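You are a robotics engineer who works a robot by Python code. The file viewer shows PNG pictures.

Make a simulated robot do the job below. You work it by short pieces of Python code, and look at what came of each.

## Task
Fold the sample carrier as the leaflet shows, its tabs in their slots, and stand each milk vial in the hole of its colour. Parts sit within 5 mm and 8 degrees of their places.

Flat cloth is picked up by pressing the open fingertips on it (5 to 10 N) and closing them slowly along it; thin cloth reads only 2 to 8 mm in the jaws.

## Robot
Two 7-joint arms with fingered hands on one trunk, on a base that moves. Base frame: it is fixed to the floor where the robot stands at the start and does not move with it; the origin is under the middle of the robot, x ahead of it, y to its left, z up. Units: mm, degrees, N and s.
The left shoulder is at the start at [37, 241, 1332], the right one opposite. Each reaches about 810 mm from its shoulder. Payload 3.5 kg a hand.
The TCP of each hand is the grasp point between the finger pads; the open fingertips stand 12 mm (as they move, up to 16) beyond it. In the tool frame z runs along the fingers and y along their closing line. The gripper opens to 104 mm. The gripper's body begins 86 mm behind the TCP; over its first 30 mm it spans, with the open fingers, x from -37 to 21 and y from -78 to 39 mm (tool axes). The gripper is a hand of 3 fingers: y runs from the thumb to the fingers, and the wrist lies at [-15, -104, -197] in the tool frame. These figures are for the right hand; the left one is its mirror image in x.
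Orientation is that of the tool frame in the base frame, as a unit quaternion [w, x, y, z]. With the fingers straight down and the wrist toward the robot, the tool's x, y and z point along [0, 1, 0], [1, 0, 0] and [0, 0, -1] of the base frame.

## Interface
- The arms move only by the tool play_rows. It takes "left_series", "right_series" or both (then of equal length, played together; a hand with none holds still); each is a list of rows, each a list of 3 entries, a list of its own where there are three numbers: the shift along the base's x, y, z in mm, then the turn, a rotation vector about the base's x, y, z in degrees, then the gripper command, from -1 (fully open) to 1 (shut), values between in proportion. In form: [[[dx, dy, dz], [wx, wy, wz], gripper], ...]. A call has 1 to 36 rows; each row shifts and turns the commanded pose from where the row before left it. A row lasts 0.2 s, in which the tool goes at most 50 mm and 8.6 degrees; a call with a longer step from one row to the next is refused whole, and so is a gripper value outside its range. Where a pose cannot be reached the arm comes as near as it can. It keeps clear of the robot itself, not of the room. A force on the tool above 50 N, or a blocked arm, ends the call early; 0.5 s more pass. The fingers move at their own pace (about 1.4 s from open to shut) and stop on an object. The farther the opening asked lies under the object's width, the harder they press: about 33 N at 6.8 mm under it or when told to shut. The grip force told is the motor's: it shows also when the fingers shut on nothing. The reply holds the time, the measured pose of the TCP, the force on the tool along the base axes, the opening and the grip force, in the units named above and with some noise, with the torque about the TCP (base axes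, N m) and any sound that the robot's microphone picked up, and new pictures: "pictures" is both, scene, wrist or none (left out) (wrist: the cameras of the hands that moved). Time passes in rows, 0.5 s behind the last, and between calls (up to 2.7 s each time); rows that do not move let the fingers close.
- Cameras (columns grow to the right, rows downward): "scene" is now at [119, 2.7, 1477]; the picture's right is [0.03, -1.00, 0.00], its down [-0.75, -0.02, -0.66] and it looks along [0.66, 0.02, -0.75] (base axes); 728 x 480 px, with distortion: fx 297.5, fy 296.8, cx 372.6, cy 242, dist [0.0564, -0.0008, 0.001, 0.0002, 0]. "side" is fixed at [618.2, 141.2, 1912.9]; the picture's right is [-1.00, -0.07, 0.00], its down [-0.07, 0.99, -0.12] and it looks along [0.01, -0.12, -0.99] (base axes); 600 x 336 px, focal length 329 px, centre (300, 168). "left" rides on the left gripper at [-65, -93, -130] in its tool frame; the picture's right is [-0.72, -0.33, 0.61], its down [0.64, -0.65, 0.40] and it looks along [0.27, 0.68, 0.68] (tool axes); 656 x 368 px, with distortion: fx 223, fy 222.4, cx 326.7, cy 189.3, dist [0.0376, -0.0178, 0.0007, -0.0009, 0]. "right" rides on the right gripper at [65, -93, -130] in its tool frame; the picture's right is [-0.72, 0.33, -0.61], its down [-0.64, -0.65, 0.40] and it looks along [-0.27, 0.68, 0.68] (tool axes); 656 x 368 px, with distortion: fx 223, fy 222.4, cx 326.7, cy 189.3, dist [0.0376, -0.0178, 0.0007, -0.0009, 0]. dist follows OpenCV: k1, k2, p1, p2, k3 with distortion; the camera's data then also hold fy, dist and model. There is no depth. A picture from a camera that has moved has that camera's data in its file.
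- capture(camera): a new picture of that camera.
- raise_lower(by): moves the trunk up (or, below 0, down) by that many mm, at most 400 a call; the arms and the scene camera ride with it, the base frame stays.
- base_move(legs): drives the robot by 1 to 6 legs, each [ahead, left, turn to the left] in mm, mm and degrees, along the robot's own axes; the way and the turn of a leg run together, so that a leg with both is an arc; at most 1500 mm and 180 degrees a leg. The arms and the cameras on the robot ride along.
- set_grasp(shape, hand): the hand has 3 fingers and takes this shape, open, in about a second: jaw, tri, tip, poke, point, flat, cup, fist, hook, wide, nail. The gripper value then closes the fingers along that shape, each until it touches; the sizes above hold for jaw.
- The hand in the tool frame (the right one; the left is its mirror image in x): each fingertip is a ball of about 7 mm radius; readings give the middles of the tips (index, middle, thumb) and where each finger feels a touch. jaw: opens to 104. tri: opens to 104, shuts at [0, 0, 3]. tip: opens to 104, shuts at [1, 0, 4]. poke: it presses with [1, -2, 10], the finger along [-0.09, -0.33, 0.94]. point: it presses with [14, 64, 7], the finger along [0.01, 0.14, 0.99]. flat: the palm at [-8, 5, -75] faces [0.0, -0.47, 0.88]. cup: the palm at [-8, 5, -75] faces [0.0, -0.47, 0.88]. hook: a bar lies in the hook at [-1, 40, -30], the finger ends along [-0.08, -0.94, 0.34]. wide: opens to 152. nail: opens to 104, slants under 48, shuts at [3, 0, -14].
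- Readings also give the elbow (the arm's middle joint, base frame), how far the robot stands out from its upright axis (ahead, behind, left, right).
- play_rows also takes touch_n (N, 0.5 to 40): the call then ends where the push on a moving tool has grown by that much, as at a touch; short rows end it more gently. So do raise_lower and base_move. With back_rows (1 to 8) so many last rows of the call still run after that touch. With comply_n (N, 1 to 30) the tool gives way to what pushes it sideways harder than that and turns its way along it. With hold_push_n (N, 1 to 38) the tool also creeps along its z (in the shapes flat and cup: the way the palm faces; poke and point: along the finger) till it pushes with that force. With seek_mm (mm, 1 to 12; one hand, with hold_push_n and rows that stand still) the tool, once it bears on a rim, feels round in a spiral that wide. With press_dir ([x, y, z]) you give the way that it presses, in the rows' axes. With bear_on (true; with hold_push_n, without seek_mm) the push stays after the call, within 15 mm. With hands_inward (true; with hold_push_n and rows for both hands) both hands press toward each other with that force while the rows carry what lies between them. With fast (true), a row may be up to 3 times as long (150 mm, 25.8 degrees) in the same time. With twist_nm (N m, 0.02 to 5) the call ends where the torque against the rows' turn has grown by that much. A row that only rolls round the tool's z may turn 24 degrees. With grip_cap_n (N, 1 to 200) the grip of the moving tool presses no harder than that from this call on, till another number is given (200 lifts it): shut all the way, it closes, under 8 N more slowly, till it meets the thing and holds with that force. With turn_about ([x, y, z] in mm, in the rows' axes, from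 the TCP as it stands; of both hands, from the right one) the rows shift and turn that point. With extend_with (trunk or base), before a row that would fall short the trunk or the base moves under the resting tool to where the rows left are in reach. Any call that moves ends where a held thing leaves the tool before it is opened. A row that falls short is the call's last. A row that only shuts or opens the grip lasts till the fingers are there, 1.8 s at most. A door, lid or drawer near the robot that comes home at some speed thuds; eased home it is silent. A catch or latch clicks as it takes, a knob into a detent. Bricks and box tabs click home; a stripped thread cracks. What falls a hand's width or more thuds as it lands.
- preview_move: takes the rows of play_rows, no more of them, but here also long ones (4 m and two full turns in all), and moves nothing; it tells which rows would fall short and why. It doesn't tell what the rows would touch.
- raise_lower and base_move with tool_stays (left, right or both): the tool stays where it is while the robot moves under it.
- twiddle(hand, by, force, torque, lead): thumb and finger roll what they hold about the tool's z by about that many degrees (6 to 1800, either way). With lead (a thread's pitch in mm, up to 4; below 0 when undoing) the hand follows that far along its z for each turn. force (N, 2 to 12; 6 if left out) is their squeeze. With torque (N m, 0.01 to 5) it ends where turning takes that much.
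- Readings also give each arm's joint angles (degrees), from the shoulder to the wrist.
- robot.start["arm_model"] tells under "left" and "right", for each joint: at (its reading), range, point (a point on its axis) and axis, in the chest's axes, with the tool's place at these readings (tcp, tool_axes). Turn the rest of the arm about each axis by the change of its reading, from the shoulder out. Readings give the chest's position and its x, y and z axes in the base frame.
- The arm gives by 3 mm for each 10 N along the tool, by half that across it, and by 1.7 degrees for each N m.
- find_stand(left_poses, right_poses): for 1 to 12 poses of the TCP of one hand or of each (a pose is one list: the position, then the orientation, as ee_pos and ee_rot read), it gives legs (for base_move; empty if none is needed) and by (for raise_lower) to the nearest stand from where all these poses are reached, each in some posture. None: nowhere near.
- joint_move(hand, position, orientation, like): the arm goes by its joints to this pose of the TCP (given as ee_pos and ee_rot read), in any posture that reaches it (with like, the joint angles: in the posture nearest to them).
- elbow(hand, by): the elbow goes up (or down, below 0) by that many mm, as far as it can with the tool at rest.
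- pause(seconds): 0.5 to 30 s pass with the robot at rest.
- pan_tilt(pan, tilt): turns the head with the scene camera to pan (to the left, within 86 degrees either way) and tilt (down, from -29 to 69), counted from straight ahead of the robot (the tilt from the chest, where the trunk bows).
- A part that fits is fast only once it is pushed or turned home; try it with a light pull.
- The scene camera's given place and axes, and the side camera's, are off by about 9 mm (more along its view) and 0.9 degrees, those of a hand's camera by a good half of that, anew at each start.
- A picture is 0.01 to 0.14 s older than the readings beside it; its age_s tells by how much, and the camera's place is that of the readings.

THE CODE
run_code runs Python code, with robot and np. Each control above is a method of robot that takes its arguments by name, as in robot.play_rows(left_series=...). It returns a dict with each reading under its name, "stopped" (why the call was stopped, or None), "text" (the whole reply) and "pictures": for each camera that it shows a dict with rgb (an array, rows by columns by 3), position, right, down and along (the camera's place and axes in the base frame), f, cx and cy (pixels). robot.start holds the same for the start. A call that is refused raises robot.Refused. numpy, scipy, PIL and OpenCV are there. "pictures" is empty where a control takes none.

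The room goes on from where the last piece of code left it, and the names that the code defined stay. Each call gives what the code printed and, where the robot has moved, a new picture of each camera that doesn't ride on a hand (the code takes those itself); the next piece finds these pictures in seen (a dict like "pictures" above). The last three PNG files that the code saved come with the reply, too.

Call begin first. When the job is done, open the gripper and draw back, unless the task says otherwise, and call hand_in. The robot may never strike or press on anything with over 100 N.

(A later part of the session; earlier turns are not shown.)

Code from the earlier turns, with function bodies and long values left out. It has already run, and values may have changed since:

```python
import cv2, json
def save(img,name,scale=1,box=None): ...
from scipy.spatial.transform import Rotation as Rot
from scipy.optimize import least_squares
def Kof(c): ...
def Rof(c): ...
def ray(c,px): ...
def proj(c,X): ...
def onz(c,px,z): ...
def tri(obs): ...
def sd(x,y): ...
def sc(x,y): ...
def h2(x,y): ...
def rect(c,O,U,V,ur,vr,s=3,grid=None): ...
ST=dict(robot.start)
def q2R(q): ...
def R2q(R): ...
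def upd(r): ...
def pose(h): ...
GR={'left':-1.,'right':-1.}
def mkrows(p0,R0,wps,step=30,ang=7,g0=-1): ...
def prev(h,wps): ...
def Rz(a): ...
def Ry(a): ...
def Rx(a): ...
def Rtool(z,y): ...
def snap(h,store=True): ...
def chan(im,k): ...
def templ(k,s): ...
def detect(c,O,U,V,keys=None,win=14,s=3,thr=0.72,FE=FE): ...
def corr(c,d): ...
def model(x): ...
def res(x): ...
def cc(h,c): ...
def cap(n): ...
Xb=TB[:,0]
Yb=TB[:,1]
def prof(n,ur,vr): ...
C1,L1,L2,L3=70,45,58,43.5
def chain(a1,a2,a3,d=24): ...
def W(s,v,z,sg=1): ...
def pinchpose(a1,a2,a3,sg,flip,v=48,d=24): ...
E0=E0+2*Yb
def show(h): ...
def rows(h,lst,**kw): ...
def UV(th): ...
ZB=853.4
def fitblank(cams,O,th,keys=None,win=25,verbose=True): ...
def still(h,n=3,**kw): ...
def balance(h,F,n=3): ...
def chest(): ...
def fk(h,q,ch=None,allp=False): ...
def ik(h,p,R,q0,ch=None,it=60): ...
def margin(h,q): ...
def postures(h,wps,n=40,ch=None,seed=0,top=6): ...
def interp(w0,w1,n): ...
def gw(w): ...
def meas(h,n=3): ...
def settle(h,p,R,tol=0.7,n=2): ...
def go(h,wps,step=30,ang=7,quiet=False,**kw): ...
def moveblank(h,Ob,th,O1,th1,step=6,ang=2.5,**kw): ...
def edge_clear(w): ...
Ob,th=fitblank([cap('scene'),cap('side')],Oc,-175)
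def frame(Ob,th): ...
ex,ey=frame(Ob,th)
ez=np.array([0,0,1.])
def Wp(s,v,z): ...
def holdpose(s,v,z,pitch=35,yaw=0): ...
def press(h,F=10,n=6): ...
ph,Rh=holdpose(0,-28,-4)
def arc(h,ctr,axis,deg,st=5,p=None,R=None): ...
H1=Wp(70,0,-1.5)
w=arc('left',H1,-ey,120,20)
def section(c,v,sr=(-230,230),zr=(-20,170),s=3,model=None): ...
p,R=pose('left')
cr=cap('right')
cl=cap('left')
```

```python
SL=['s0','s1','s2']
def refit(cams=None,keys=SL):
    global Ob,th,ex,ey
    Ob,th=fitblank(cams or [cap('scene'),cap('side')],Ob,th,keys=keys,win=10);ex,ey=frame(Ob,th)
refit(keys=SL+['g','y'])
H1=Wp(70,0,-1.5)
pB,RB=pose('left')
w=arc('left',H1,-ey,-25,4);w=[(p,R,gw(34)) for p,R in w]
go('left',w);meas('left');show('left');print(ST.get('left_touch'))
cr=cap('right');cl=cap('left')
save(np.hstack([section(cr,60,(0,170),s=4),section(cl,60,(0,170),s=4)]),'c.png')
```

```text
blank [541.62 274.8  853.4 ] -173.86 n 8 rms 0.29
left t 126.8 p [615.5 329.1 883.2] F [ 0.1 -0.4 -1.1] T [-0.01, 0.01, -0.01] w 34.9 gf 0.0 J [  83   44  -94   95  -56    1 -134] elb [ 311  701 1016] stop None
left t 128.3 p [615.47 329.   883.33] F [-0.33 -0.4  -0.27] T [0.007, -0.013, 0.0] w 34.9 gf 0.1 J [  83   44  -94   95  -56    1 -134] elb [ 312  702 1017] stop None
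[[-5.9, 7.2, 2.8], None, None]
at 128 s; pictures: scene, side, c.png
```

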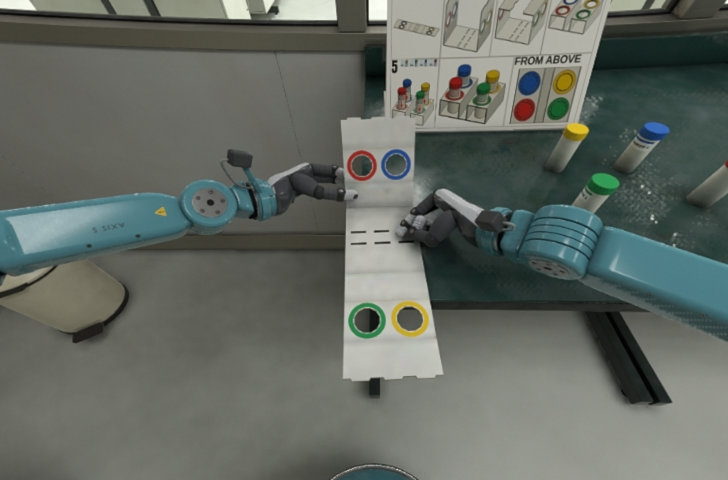

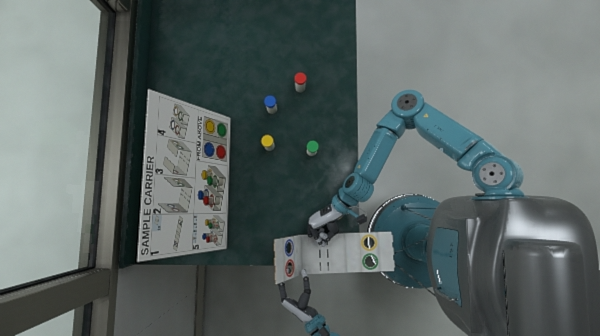

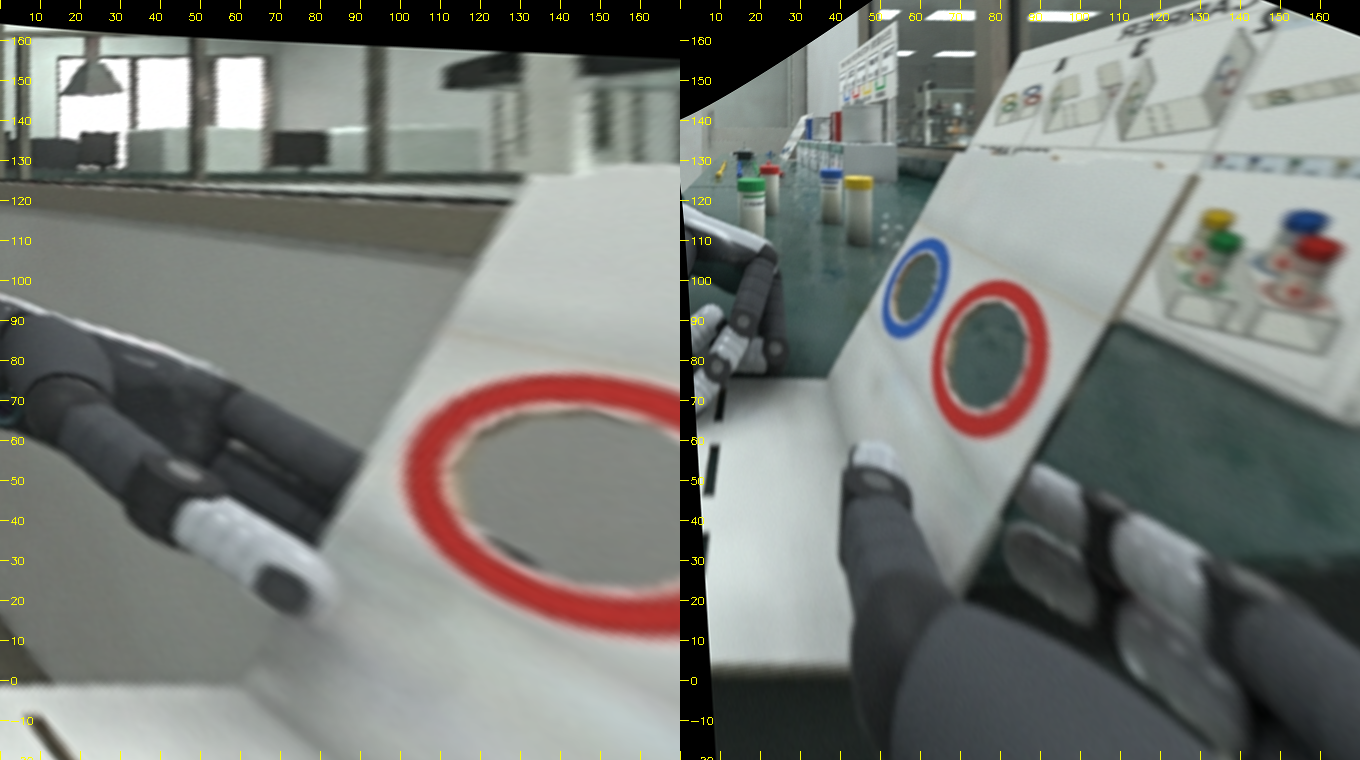

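```python
show('right');print(ST['right_fingertips'],ST.get('right_touch'),ST['chest position'],ST['robot x, y, heading'])
Ob,th=fitblank([cap('scene'),cap('side')],Ob,th,keys=SL+['g','y'],win=20);ex,ey=frame(Ob,th)
r=upd(robot.pause(seconds=2));print(r['text'])
```

```text
right t 128.3 p [543.2 241.3 857.3] F [ 1.1 -0.2  9.5] T [0.03, 0.05, 0.01] w 0.2 gf 0.2 J [ 59  49 -66 117  37 -33  93] elb [ 320 -182  955] stop None
[[3.9, -10.2, -1.8], [-9.4, -3.4, -46.3], [6.6, -3.7, -40.9]] [[-1.6, -9.8, 4.9], None, None] [101.4, 257.6, 1105.1] [19.0, 251.5, 4.1]
blank [530.32 271.21 853.4 ] -173.65 n 8 rms 0.3
t: 130.3
left_ee_pos: [615.4, 329.0, 883.4]
left_ee_rot: [0.399, 0.451, 0.617, -0.506]
left_force: [0.5, -0.1, 0.1]
left_mean force: [-0.11, -0.05, 0.08]
left_wrist_torque: [0.02, -0.03, 0.0]
left_gripper_width: 34.9
left_finger_force: 0.1
left_shape: jaw
left_fingertips: [[-6.0, 24.5, 4.0], [11.7, 23.7, 3.9], [-0.1, -25.1, 2.8]]
left_joint angles: [82.8, 44.3, -94.2, 95.0, -56.0, 0.9, -134.0]
left_elbow: [312.5, 702.5, 1016.6]
right_ee_pos: [543.2, 241.2, 857.4]
right_ee_rot: [-0.339, 0.601, 0.652, 0.315]
right_force: [1.7, 1.0, 9.8]
right_mean force: [1.11, 0.58, 9.87]
right_still pressing with: 10
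right_wrist_torque: [0.05, 0.1, -0.02]
right_gripper_width: 0.2
right_finger_force: 0.0
right_shape: poke
right_fingertips: [[3.9, -10.2, -1.8], [-9.4, -3.4, -46.3], [6.6, -3.7, -40.9]]
right_touch: [[-1.2, -10.5, 5.1], -, -]
right_joint angles: [58.9, 48.7, -65.8, 117.4, 37.4, -32.7, 93.1]
right_elbow: [316.3, -180.5, 958.2]
trunk travel left (down, up): [-199.0, 556.0]
robot x, y, heading: [19.0, 251.5, 4.1]
stands out: [657.0, 240.0, 497.0, 520.0]
chest position: [101.4, 257.5, 1105.1]
chest axes: [[0.9728, 0.0651, -0.2224], [-0.0668, 0.9978, -0.0001], [0.2219, 0.0149, 0.975]]
head pan, tilt: [0.0, 52.0]
at 130 s; pictures: scene, side
```

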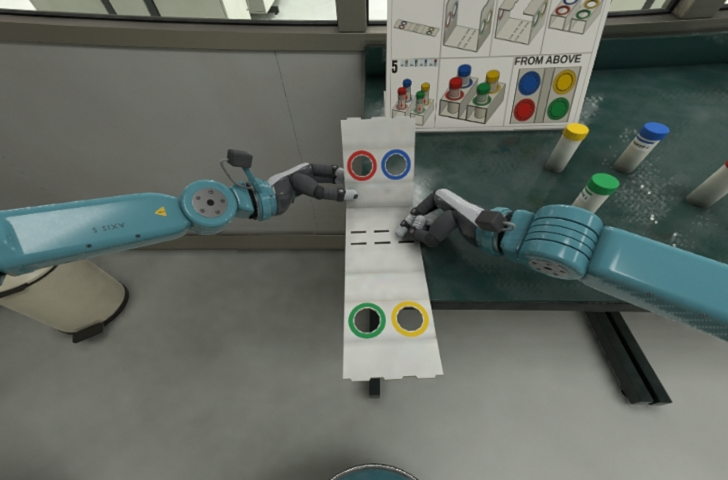

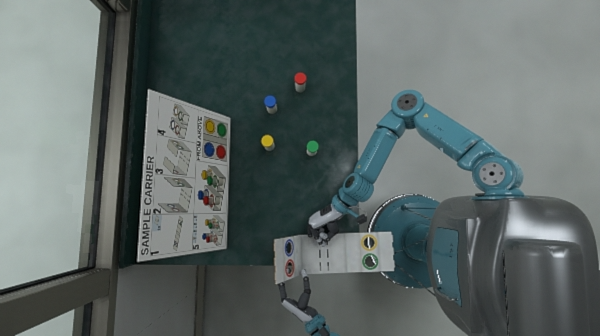

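```python
def holdpose(s,v,z,pitch=40,roll=14,ctr=(2,-0.8,3.4)):
    a=np.radians(pitch);R=Rtool(np.cos(a)*ey-np.sin(a)*ez,ex)
    R=R@Rz(-roll)
    return Wp(s,v,z+7)-R@np.array(ctr),R
p,R=pose('right')
ph,Rh=holdpose(0,-25,15);print(Rh.T@ez)
go('right',[(p+[0,0,15],R),(ph,Rh)],step=6,ang=4)
still('right',2);print(ST['right_fingertips'])
Ob,th=fitblank([cap('scene'),cap('side')],Ob,th,keys=SL+['g','y'],win=20);ex,ey=frame(Ob,th)
ph,Rh=holdpose(0,-25,4);go('right',[(ph,Rh)],step=10)
ph,Rh=holdpose(0,-25,-4);go('right',[(ph,Rh)],step=2,touch_n=3)
press('right',10)
print(ST.get('right_touch'),ST['right_fingertips'])
# left hand: keep its roll, carry the index fingertip round crease 1
def tipplace(h,R,tip,s,v,z): return Wp(s,v,z)-R@np.array(tip)
def outside(a,r,off=8.5):
    a=np.radians(a);return 70+r*np.cos(a)+off*np.sin(a),-1.5+r*np.sin(a)-off*np.cos(a)
p,R=pose('left');ft=np.array(ST['left_fingertips'])
print([(np.array([ex,ey,ez])@(p+R@f-Ob)).round(1) for f in ft])
print(Rot.from_matrix(R@Rtool(-ey,ex).T).as_rotvec(degrees=True))
```

```text
[ 0.74  0.19 -0.64]
right t 132.2 p [534.  243.9 871.9] F [-0.2  0.7 -0.1] T [-0.01, 0.01, 0.01] w 0.2 gf 0.0 J [ 66  51 -72 118  43 -26  78] elb [ 324 -190  981] stop None
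right t 132.8 p [535.8 242.7 870.7] F [ 0.2  0.3 -0.3] T [0.0, -0.01, 0.01] w 0.2 gf 0.0 J [ 66  51 -72 118  43 -26  78] elb [ 324 -190  981] stop None
[[2.2, 0.6, 2.8], [-9.4, -3.4, -46.3], [6.6, -3.7, -40.9]]
blank [532.86 272.25 853.4 ] -173.15 n 8 rms 0.25
right t 133.6 p [537.  244.3 866.1] F [ 0.5 -0.4  0.3] T [0.0, -0.01, -0.04] w 0.2 gf 0.0 J [ 66  51 -73 116  44 -24  76] elb [ 325 -186  978] stop None
   >> ["stopped in row 5 (right hand): the force on the tool changed by as much as was asked; the commanded pose now lies on the row's line, as far along as the tool got"]
right t 135.1 p [537.7 245.3 861.5] F [-0.4 -0.1  1.3] T [-0.04, 0.01, 0.01] w 0.2 gf 0.0 J [ 66  50 -73 116  44 -24  76] elb [ 324 -186  977] stop stopped in row 5 (right hand): the force on the tool changed by as much as was asked; the commanded pose now lies on the row's line, as far along as the tool got
right t 136.5 p [537.9 245.5 861.3] F [-0.5 -1.  10.6] T [0.05, 0.0, -0.03] w 0.2 gf 0.1 J [ 65  50 -73 115  44 -23  76] elb [ 322 -187  976] stop None
[[-3.2, 2.7, 9.7], None, None] [[1.8, 1.3, 2.5], [-9.4, -3.4, -46.3], [6.6, -3.7, -40.9]]
[array([113.3,  40.4,  28.3]), array([108.1,  43.8,  11.8]), array([64.1, 44.4, 36.1])]
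[ 8.43 16.25 -3.4 ]
at 137 s; pictures: scene, side
```

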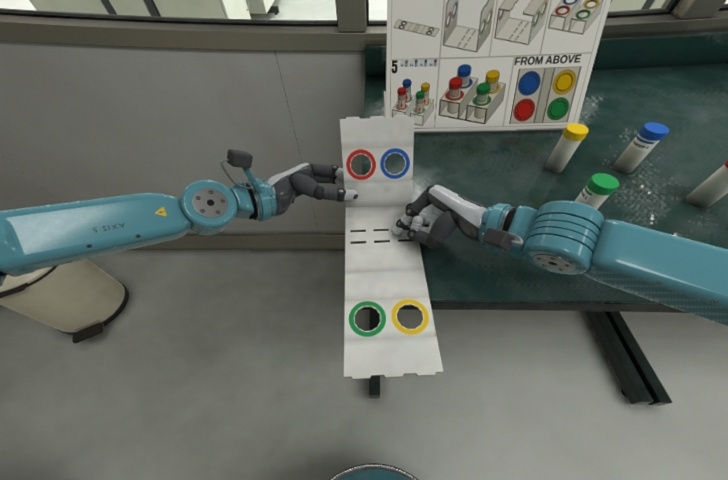

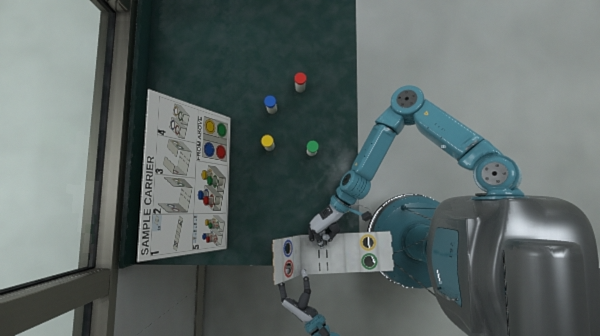

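```python
def toB(X): return (np.array(X)-Ob)@np.array([ex,ey,ez]).T
def hold(s,v,F=10,lift=True,**kw):
    p,R=pose('right')
    ph,Rh=holdpose(s,v,8,**kw)
    go('right',([(p+[0,0,9],R)] if lift else [])+[(ph,Rh)],step=8,ang=4,quiet=True)
    ph,Rh=holdpose(s,v,3,**kw);go('right',[(ph,Rh)],step=5,quiet=True)
    press('right',F,8)
    p,R=pose('right');print('holder at',toB(p+R@np.array(ST['right_fingertips'][0])).round(1),ST['right_fingertips'][0])
hold(-25,-25)
p,R=pose('right');print('knuckle',toB(p+R@[10,30,-68]),'cam',toB(p+R@[65,-93,-130]))
refit(keys=SL+['g','y'])
p,R=pose('left');mid=np.array(ST['left_fingertips'][1])
w=[]
for a in np.arange(55,123,3.35):
    s,z=outside(a,36);w.append((tipplace('left',R,mid,s,46,z),R))
print(prev('left',w[::4]))
go('left',w,step=5,touch_n=7);meas('left');show('left');show('right');print(ST.get('left_touch'),ST['right_fingertips'][0])
cr=cap('right');cl=cap('left')
save(np.hstack([section(cr,60,(-40,130),s=4),section(cl,60,(-40,130),s=4)]),'c.png')
```

```text
right t 141.0 p [512.9 239.8 861.1] F [0.2 0.7 9.6] T [0.04, -0.05, 0.03] w 0.2 gf 0.1 J [ 60  53 -70 121  38 -26  79] elb [ 308 -193  971] stop None
holder at [-23.7 -25.8   6.7] [1.8, 0.4, 3.7]
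knuckle [  2.68 -70.86  64.67] cam [-130.31 -103.23  121.8 ]
blank [532.93 272.13 853.4 ] -173.15 n 8 rms 0.26
every row is in reach
left fingertips at the last pose, as now bent (base frame): [[591.0, 323.0, 903.0], [586.0, 326.0, 887.0], [542.0, 321.0, 911.0]]
left t 146.1 p [568.  326.1 905.5] F [ 2.3  0.1 -0.7] T [0.06, -0.07, 0.0] w 35.1 gf 0.1 J [  99   48 -114  110  -48  -12 -134] elb [ 310  719 1076] stop None
left t 147.6 p [567.83 325.97 905.67] F [1.87 0.87 0.  ] T [0.003, -0.037, 0.027] w 34.2 gf 0.0 J [  99   48 -114  110  -48  -12 -134] elb [ 311  720 1074] stop None
right t 147.6 p [512.1 241.3 861.6] F [-0.2 -1.3  9.5] T [0.07, -0.03, -0.01] w 0.2 gf 0.1 J [ 60  53 -70 122  38 -26  79] elb [ 308 -193  971] stop None
[None, [15.1, 18.6, 5.3], None] [1.8, 0.4, 3.7]
at 148 s; pictures: scene, side, c.png
```

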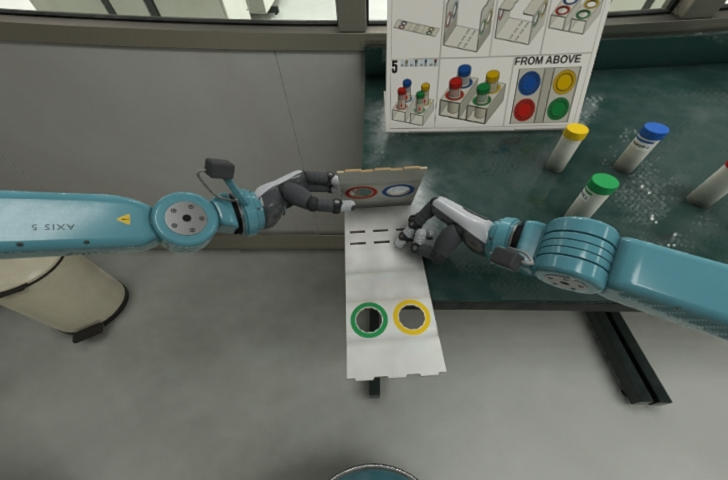

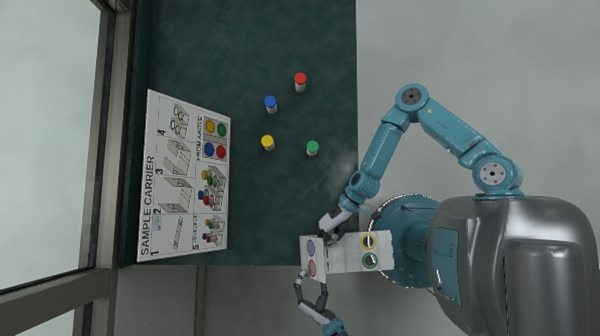

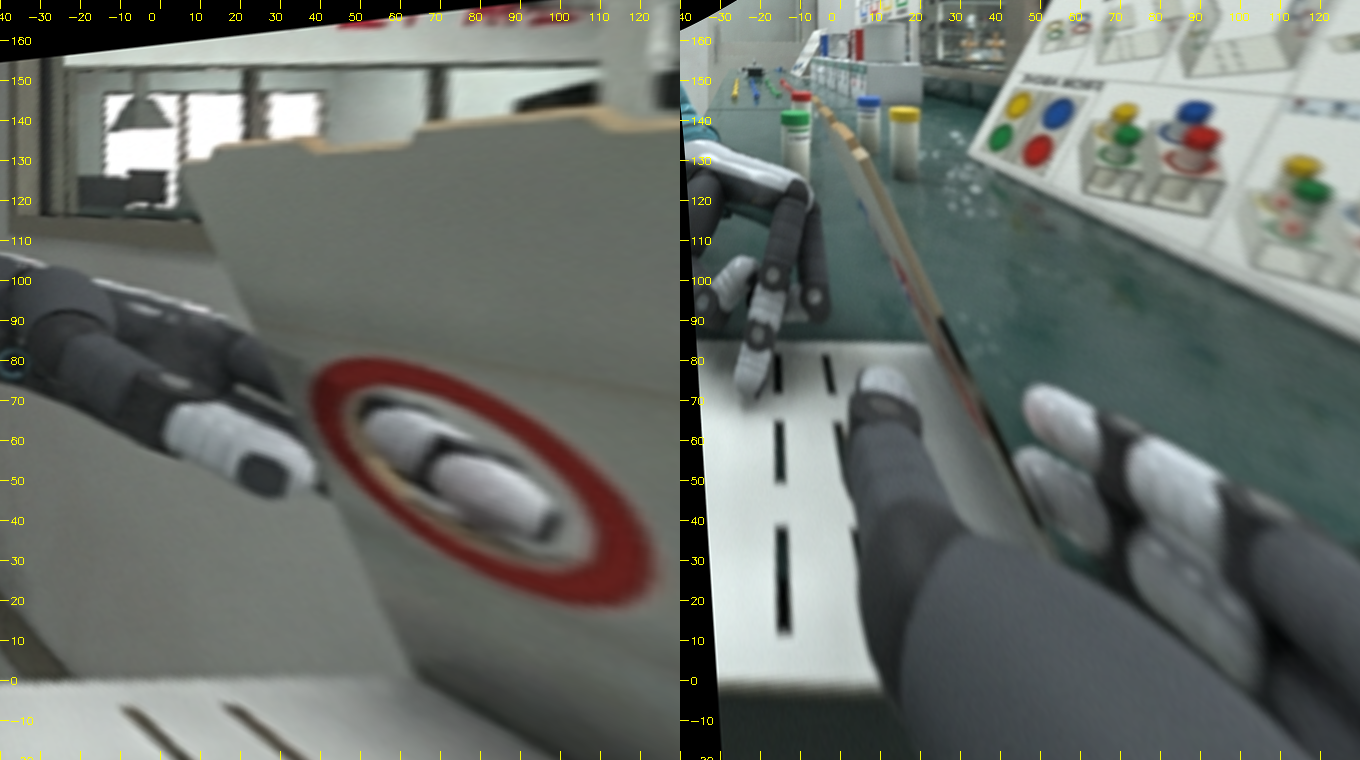

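```python
from scipy.ndimage import map_coordinates,gaussian_filter
TH=3.0
def panels(x):
    # x: ox,oy,th, far a1 a2 a3, near a1 a2 a3 ; returns (origin, dir, normal(inner), length) on the mid-plane
    O_=np.array([x[0],x[1],ZB-1.5]);e1,e2=frame(None,x[2]);out=[(O_-C1*e1,e1,ez,2*C1)]
    for sg,a in((1,x[3:6]),(-1,x[6:9])):
        p=O_+sg*C1*e1;t=0
        for L,ai in zip((L1,L2,L3),a):
            t+=np.radians(ai);d=sg*np.cos(t)*e1+np.sin(t)*ez;n=-sg*np.sin(t)*e1+np.cos(t)*ez
            out.append((p,d,n,L));p=p+L*d
    return out,e2
SMP=[]  # panel, u, v, normal(du,dv) pointing to the non-white side, kind
for i in range(7):
    L=(2*C1,L1,L2,L3,L1,L2,L3)[i]
    for u in np.arange(5,L-3,5.):
        SMP+=[(i,u,60,0,1,'e'),(i,u,-60,0,-1,'e')]
for i in(3,6):
    for v in(-56,-23,-16,16,23,56): SMP.append((i,L3,v,1,0,'e'))
    for v in(-45,-39,-33,-6,0,6,33,39,45): SMP.append((i,L3+3,v,1,0,'e'))
for i,ks in((2,'rb'),(5,'gy')):
    for k,v0 in zip(ks,(29,-29)):
        for t in np.arange(0,360,15):
            c_,s_=np.cos(np.radians(t)),np.sin(np.radians(t));SMP.append((i,29+25*c_,v0+25*s_,-c_,-s_,k))
for s0 in(-12.5,12.5):
    for v0 in(-39,0,39):
        for dv in(-9,-3,3,9): SMP.append((0,C1+s0,v0+dv,1,0,'l'))
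        SMP+=[(0,C1+s0,v0+13,0,-1,'se'),(0,C1+s0,v0-13,0,1,'se')]
SI=np.array([s[0] for s in SMP]);SU=np.array([s[1:5] for s in SMP],float);SK=np.array([s[5] for s in SMP])
def spts(x,side):
    pn,e2=panels(x);Pp=np.array([p[0] for p in pn])[SI];Dd=np.array([p[1] for p in pn])[SI];Nn=np.array([p[2] for p in pn])[SI]
    X=Pp+SU[:,:1]*Dd+SU[:,1:2]*e2+side[:,None]*1.5*Nn
    return X,SU[:,2:3]*Dd+SU[:,3:4]*e2,-SU[:,3:4]*Dd+SU[:,2:3]*e2,Nn
def handcaps():
    out=[]
    for h in('left','right'):
        p,R=pose(h);m=np.array([-1 if h=='left' else 1,1,1]);ft=np.array(ST[h+'_fingertips']);T=lambda q:p+R@np.array(q,float)
        out+=[(T(ft[0]),T(m*[12,28,-68]),12),(T(ft[1]),T(m*[-14,28,-68]),12),(T(ft[2]),T(m*[0,-45,-45]),12),(T(m*[0,-45,-45]),T(m*[5,-35,-100]),22),(T(m*[0,20,-70]),T(m*[-15,-104,-197]),36)]
    return out
def visible(x,c,X,caps):
    pn,e2=panels(x);o=c['position'];d=X-o;vis=np.ones(len(X),bool);ln=np.linalg.norm(d,axis=1)
    for j,(p,dd,n,L) in enumerate(pn):
        t=((p-o)@n)/(d@n);Q=o+t[:,None]*d-p
        vis&=~((SI!=j)&(t>0)&(t*ln<ln-3)&(Q@dd>-3)&(Q@dd<L+4)&(np.abs(Q@e2)<63))
    u=d/ln[:,None]
    for a,b,r in caps:
        for q in np.linspace(a,b,8):
            t=u@(q-o);vis&=~((t>0)&(t<ln+r)&(np.linalg.norm(o+t[:,None]*u-q,axis=1)<r+1))
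    return vis
def fitmodel(cams,x0,free=range(9),srch=(7,5,3,2,1.5),draw='fit.png',verbose=True,caps=None):
    x=np.array(x0,float);free=list(free);caps=handcaps() if caps is None else caps;IM=[]
    for c in cams:
        f=c['rgb'].astype(float);IM.append({'g':gaussian_filter(f.mean(2),0.6),'m':gaussian_filter(f.min(2),0.6)})
    for sr in srch:
        M=[]
        for c,I in zip(cams,IM):
            X,_,_,Nn=spts(x,np.zeros(len(SI)));vd=c['position']-X;vd/=np.linalg.norm(vd,axis=1)[:,None];cs=(vd*Nn).sum(1);side=np.sign(cs)
            X,Nv,Tv,_=spts(x,side);Xc=(X-c['position'])@Rof(c).T
            ok=visible(x,c,X,caps)&(np.abs(cs)>0.13)&(Xc[:,2]>20)&(np.hypot(Xc[:,0],Xc[:,1])<1.75*Xc[:,2])
            p=proj(c,X);t=proj(c,X+Tv)-p;t/=np.linalg.norm(t,axis=1)[:,None]+1e-9;n=np.c_[-t[:,1],t[:,0]];n*=np.sign(((proj(c,X+Nv)-p)*n).sum(1))[:,None]
            H,Wd=I['g'].shape;ok&=(p[:,0]>4)&(p[:,0]<Wd-5)&(p[:,1]>4)&(p[:,1]<H-5)
            ds=np.arange(-sr-1,sr+1.01,0.25);Q=p[:,None]+ds[None,:,None]*n[:,None]
            g=map_coordinates(I['g'],[Q[...,1],Q[...,0]],order=1);m=map_coordinates(I['m'],[Q[...,1],Q[...,0]],order=1)
            ring=np.isin(SK,list('rbgy'));pr=np.where(ring[:,None],m,g)
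            sc_=pr[:,2:-6]-pr[:,6:-2];sl=(g[:,:-8]+g[:,8:]-2*g[:,4:-4])
            sc_=np.where((SK=='l')[:,None],sl,sc_);dd=ds[4:-4]
            j=np.argmax(sc_*np.exp(-0.5*(dd/(1.2*sr))**2),1);st=sc_[np.arange(len(j)),j];ok&=(st>7)&(j>0)&(j<len(dd)-1)
            M.append((c,side,ok,p+dd[j][:,None]*n,n))
        def f(z):
            y=x.copy();y[free]=z
            return np.concatenate([((proj(c,spts(y,side)[0][ok])-q[ok])*n[ok]).sum(1) for c,side,ok,q,n in M if ok.any()]+[(z-x[free])*0.05])
        s=least_squares(f,x[free],loss='cauchy',f_scale=max(0.4,sr/4));x[free]=s.x
    if verbose:
        sd_=np.sqrt(np.diag(np.linalg.inv(s.jac.T@s.jac)))*0.5
        print('fit',x.round(1),'sd',sd_.round(1),'n',[int(m[2].sum()) for m in M],'med',np.median(np.abs(s.fun)).round(2))
    if draw: overlay(cams,x,draw,M)
    return x
def overlay(cams,x,name,M=None,size=660):
    tiles=[]
    for k,c in enumerate(cams):
        pn,e2=panels(x);segs=[]
        for p,d,n,L in pn:
            cs=[p-60*e2,p+60*e2,p+L*d+60*e2,p+L*d-60*e2]
            segs+=[np.linspace(cs[i],cs[(i+1)%4],8) for i in range(4)]
        segs=[s for s in segs if (lambda Xc:np.all((Xc[:,2]>15)&(np.hypot(Xc[:,0],Xc[:,1])<2*Xc[:,2])))((s-c['position'])@Rof(c).T)]
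        if not segs: tiles.append(np.zeros((size,size,3),np.uint8));continue
        pp=[proj(c,s) for s in segs];al=np.vstack(pp);H,Wd=c['rgb'].shape[:2]
        lo=np.clip(al.min(0)-15,0,[Wd,H]);hi=np.clip(al.max(0)+15,0,[Wd,H]);sc=size/max(max(hi-lo),30);ctr=(lo+hi)/2
        A=np.array([[sc,0,size/2-sc*ctr[0]],[0,sc,size/2-sc*ctr[1]]]);im=cv2.warpAffine(c['rgb'],A,(size,size),flags=cv2.INTER_CUBIC)
        T=lambda q:(q*sc+A[:,2])
        for q in pp: cv2.polylines(im,[(T(q)*8).astype(np.int32)],False,(255,0,255),1,cv2.LINE_AA,3)
        if M:
            for q in T(M[k][3][M[k][2]]): cv2.circle(im,(int(round(q[0])),int(round(q[1]))),1,(0,255,255),-1)
        tiles.append(im)
    if len(tiles)%2 and len(tiles)>1: tiles.append(tiles[0]*0)
    save(np.vstack([np.hstack(tiles[i:i+2]) for i in range(0,len(tiles),2)]),name)
def allcams(): return [cap(n) for n in('scene','side','left','right')]
def look(x0=None,**kw):
    global XM,Ob,th,ex,ey,CAMS
    CAMS=allcams();x0=np.array(XM if x0 is None else x0,float)
    XM=fitmodel(CAMS,x0,**kw);Ob=np.r_[XM[:2],ZB];th=XM[2];ex,ey=frame(Ob,th)
refit(keys=SL+['g','y'])
look([Ob[0],Ob[1],th,114,0,0,0,0,0])
```

```text
blank [531.67 273.11 853.4 ] -171.87 n 6 rms 0.17
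fit [ 532.1  272.6 -172.   116.2   -1.2   -2.3   -1.5    1.7    0.8] sd [0.1 0.1 0.  0.3 0.7 0.7 0.3 0.7 1.2] n [231, 243, 28, 122] med 0.24
at 148 s; pictures: fit.png
```

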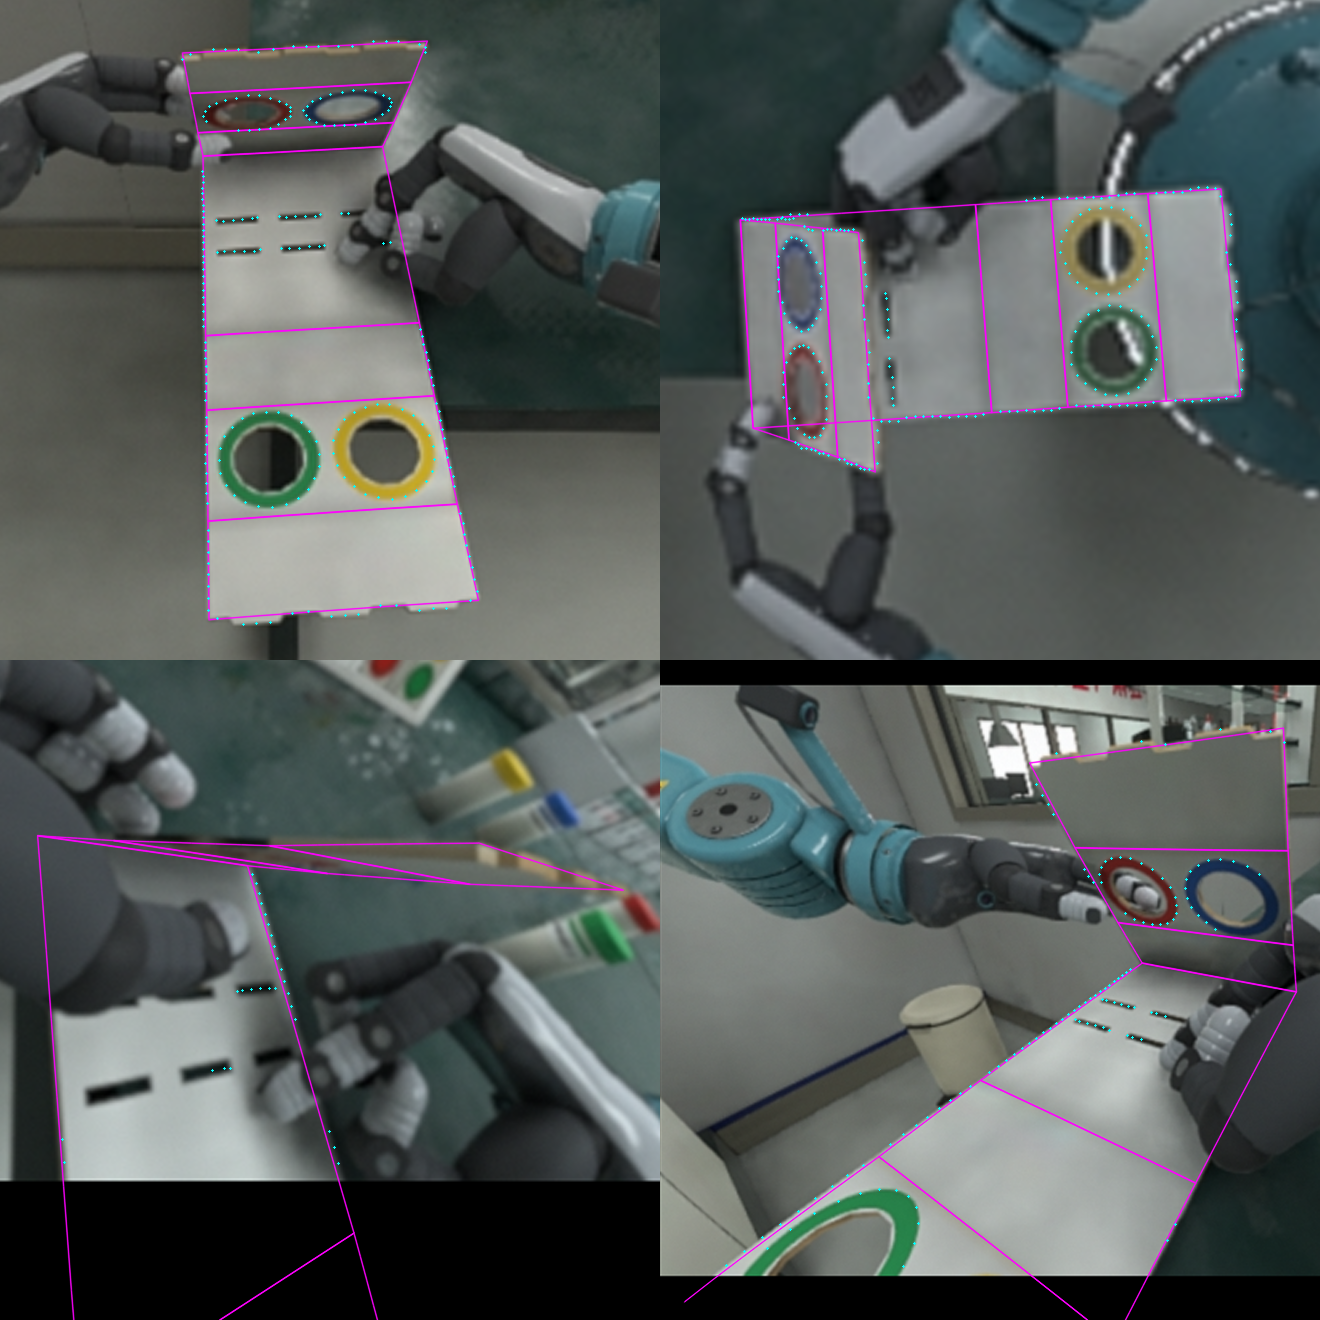

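```python
p,R=pose('left');mid=np.array(ST['left_fingertips'][1])
def pw(a,r=36,v=46): 
    s,z=outside(a,r);return (tipplace('left',R,mid,s,v,z),R)
go('left',[pw(120),pw(123)],step=2)
look(XM+[0,0,0,5,0,0,0,0,0],draw=None)
go('left',[pw(a) for a in (115,107,99,91,83,76)],step=4)
upd(robot.pause(seconds=1))
x0=XM.copy();x0[3]=90
look(x0)
```

```text
left t 148.6 p [560.8 326.3 903.9] F [1.1 0.  1.1] T [0.0, -0.08, 0.02] w 35.3 gf 0.0 J [  99   49 -115  111  -48  -13 -135] elb [ 311  723 1075] stop None
fit [ 532.1  272.7 -172.   121.8   -1.6   -2.7   -1.6    1.9    0.5] sd [0.1 0.1 0.  0.3 0.6 0.7 0.3 0.7 1.2] n [222, 226, 24, 114] med 0.25
left t 151.2 p [592.6 331.2 901.9] F [ 0.1  1.2 -1.1] T [0.01, -0.02, 0.01] w 34.6 gf 0.0 J [  93   47 -107  103  -52   -6 -132] elb [ 312  717 1055] stop None
fit [ 533.3  273.4 -171.7   84.4    0.4   -4.3   -1.7    2.4   -0. ] sd [0.1 0.1 0.  0.2 0.5 0.7 0.3 0.8 1.2] n [263, 197, 126, 154] med 0.24
at 152 s; pictures: scene, side, fit.png
```

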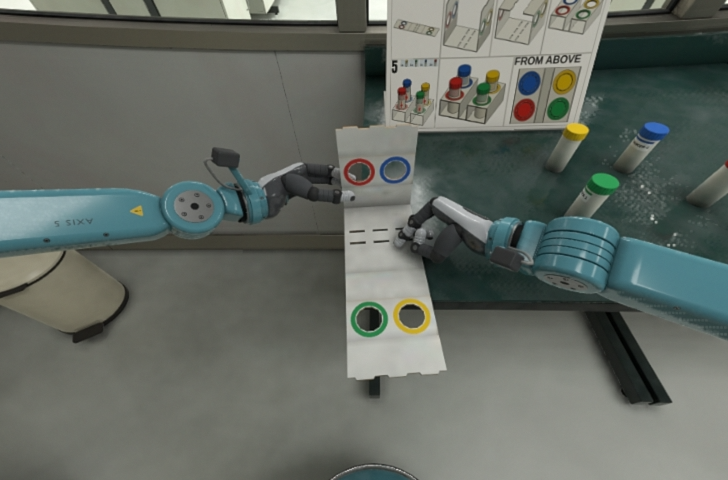

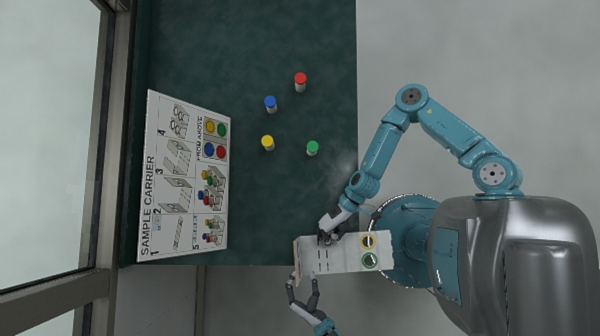

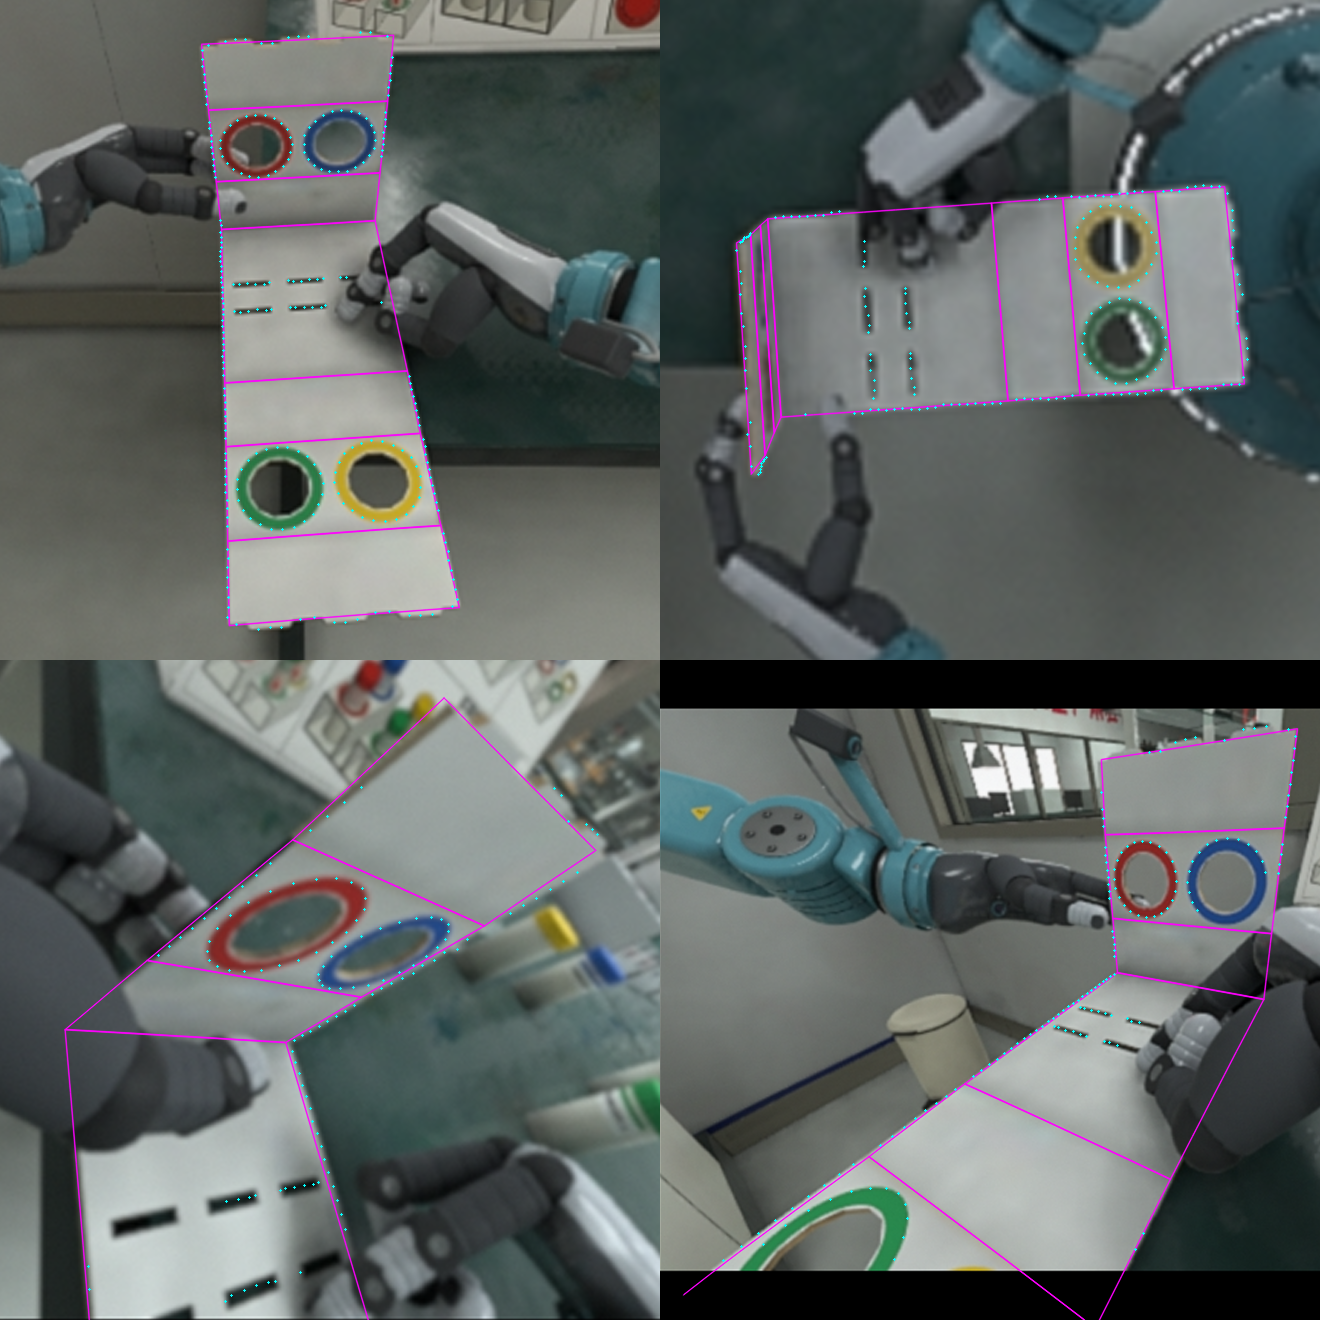

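```python
p,R=pose('left')
go('left',[(p+60*ey,R)],step=15)
hold(20,-25)
def rollR(a,yaw=0): 
    a=np.radians(a);return Rz(yaw)@Rtool(-ey,np.cos(a)*ex+np.sin(a)*ez)
thumb=np.array(ST['left_fingertips'][2])
def nw(a,r,v,roll):
    s,z=outside(a,r);R=rollR(roll);return (tipplace('left',R,thumb,-s,v,z),R)
path=[nw(-8,64,110,45),nw(-8,64,52,45),nw(10,62,52,45),nw(25,55,52,42),nw(40,40,48,38),nw(60,38,47,28),nw(80,38,47,15),nw(100,38,47,0),nw(120,38,47,-15)]
o=postures('left',path,n=20,top=4)
print(prev('left',path))
```

```text
left t 154.1 p [582.2 390.9 902.8] F [-1.   0.1  0.4] T [0.04, 0.04, -0.01] w 34.6 gf 0.0 J [  76   57  -83  104  -57    8 -137] elb [ 258  744 1015] stop None
right t 158.6 p [560.4 247.  862.4] F [ 0.3 -0.7 10.8] T [0.1, -0.01, 0.04] w 0.2 gf 0.0 J [ 69  49 -76 110  53 -19  68] elb [ 335 -176  985] stop None
holder at [ 22.6 -26.6   8.5] [1.8, 0.0, 3.0]
21 [ 10  46 -41 105  11  46  73] [100. 701. 876.] -> [ 22  40 -37 123  39 -20 100] [151. 682. 865.]
21 [ 22  52 -59 105  29  50  58] [136. 725. 903.] -> [ 12  26 -22 123  55 -32  74] [120. 624. 826.]
17 [ -5   0   8 106 120 -69 -51] [ 41. 496. 805.] -> [  7   6  -7 123  58 -52  55] [ 98. 524. 799.]
15 [ -3  25 -13 105 -29  50 106] [ 46. 615. 828.] -> [ 38  50 -59 123  -8 -15 157] [194. 722. 917.]
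left hand would fall short: row 1, 2, 3, 4, 5, 6, 7 (row 1: joint 7 at its end (1 is at the shoulder); short by 101.0 mm and 33.0 degrees; another posture of the arm reaches the last pose; with extend_with the robot looks for a place from which the rows are in reach)
left fingertips at the last pose, as now bent (base frame): [[518.0, 317.0, 882.0], [513.0, 316.0, 866.0], [469.0, 311.0, 889.0]]
at 159 s; pictures: scene, side
```

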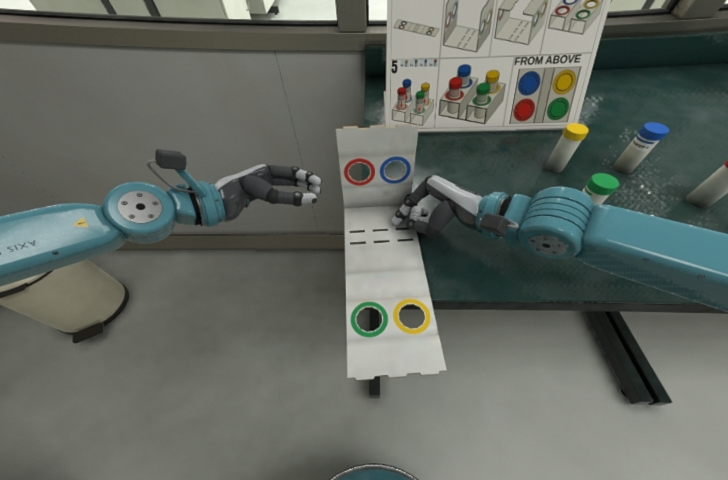

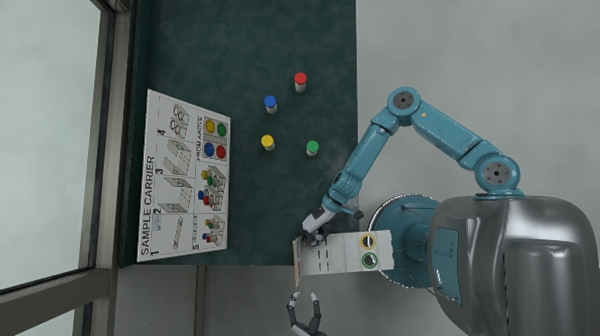

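```python
def repost(h,p,R,like):
    q,e=ik(h,np.array(p),R,like)
    r=upd(robot.joint_move(hand=h,position=[float(a) for a in p],orientation=R2q(R),like=[float(a) for a in q]));show(h)
p,R=pose('left')
go('left',[([560,560,920],R)],step=30)
repost('left',[520,560,900],rollR(30),[22,52,-59,105,29,50,58])
print(prev('left',path))
go('left',[path[0]],step=25)
x0=XM.copy();look(x0);show('right')
```

```text
left t 160.3 p [561.8 558.9 922.1] F [-0.2 -0.5  0.6] T [-0.02, 0.0, -0.03] w 34.6 gf 0.1 J [  53   71  -52   92  -31   38 -166] elb [ 177  781 1020] stop None
Traceback (most recent call last):
  File "code42", line 7, in <module>
    repost('left',[520,560,900],rollR(30),[22,52,-59,105,29,50,58])
    ~~~~~~^^^^^^^^^^^^^^^^^^^^^^^^^^^^^^^^^^^^^^^^^^^^^^^^^^^^^^^^^
  File "code42", line 4, in repost
    r=upd(robot.joint_move(hand=h,position=[float(a) for a in p],orientation=R2q(R),like=[float(a) for a in q]));show(h)
          ~~~~~~~~~~~~~~~~^^^^^^^^^^^^^^^^^^^^^^^^^^^^^^^^^^^^^^^^^^^^^^^^^^^^^^^^^^^^^^^^^^^^^^^^^^^^^^^^^^^^^
Refused: it found no way there; nothing moved
at 160 s; pictures: scene, side
```

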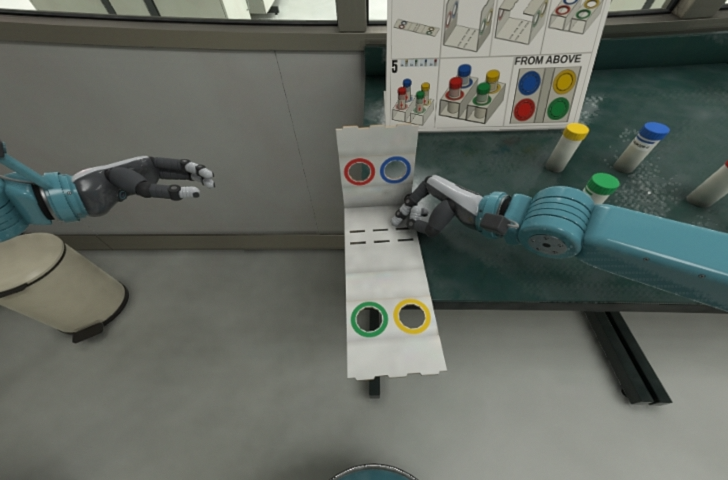

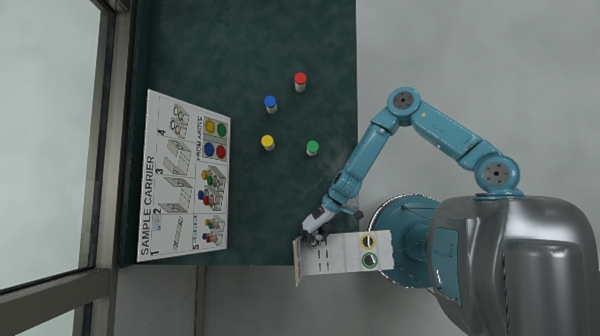

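```python
def jpath(h,q1,n=None,ymin=400,do=True):
    q0=np.array(ST[h+'_joint angles']);q1=np.array(q1,float);n=n or int(np.abs(q1-q0).max()/55+0.99)
    pts_=[]
    for t in np.linspace(0,1,20):
        p,R=fk(h,q0+(q1-q0)*t);m=np.array([-1 if h=='left' else 1,1,1]);pts_+=[p,p+R@(m*[65,-93,-130])]
    pts_=np.array(pts_);print('swept',pts_.min(0).round(),pts_.max(0).round())
    if not do: return
    assert h!='left' or pts_[:,1].min()>ymin
    for t in np.linspace(0,1,n+1)[1:]:
        q=q0+(q1-q0)*t;p,R=fk(h,q)
        upd(robot.joint_move(hand=h,position=[float(a) for a in p],orientation=R2q(R),like=[float(a) for a in q]))
    show(h)
q,e=ik('left',np.array([520,520,900.]),rollR(30),[22,52,-59,105,29,50,58]);print(q,e)
jpath('left',q)
print(prev('left',path))
```

```text
[ 40.89  63.98 -59.57  89.27  29.92  52.01  97.51] 0.18259352541672594
swept [383. 517. 804.] [ 588.  731. 1031.]
left t 169.3 p [519.9 520.5 898.9] F [-0.2 -0.2  0.3] T [-0.04, -0.02, 0.0] w 34.6 gf 0.0 J [ 41  64 -59  89  30  52  98] elb [171 761 969] stop None
every row is in reach
left fingertips at the last pose, as now bent (base frame): [[517.0, 316.0, 882.0], [513.0, 316.0, 866.0], [468.0, 310.0, 889.0]]
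at 169 s; pictures: scene, side
```

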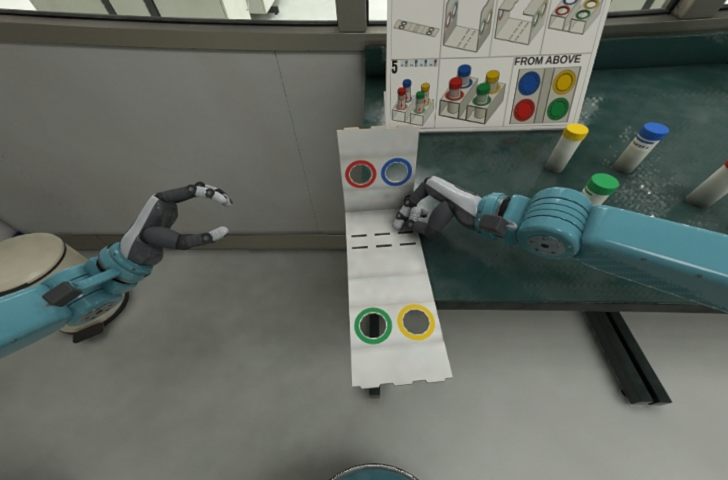

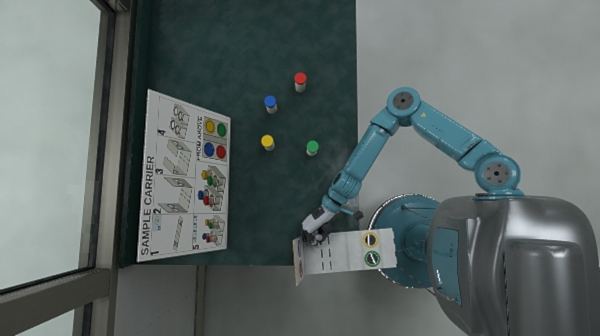

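```python
show('right');print(ST['right_fingertips'],ST.get('right_touch'),ST.get('right_still pressing with'))
Ob,th=fitblank([cap('scene'),cap('side')],Ob,th,keys=SL+['g','y'],win=22);ex,ey=frame(Ob,th)
x0=XM.copy();x0[:3]=[Ob[0],Ob[1],th];look(x0)
p,R=pose('right');print(toB(p+R@np.array(ST['right_fingertips'][0])))
print('to edges',(Ob-E0)@Xb,(Ob-E0)@Yb)
```

```text
right t 169.3 p [559.2 247.9 859.4] F [0.7 0.2 9.3] T [0.02, 0.06, 0.01] w 0.2 gf 0.0 J [ 69  48 -76 109  53 -19  68] elb [ 339 -173  986] stop None
[[3.7, -7.8, -0.8], [-9.4, -3.4, -46.3], [6.6, -3.7, -40.9]] [[-0.7, -6.7, 5.7], None, None] 10
blank [524.28 269.23 853.4 ] -171.04 n 8 rms 0.34
fit [ 524.6  268.8 -171.2   80.9   -1.4    0.3   -2.7    4.    -0.5] sd [0.1 0.1 0.  0.4 0.8 1.  0.5 1.2 1.7] n [284, 265, 154, 125] med 0.26
[ 22.47 -25.39   7.73]
to edges 106.79742563617184 -39.23643969298672
at 169 s; pictures: fit.png
```

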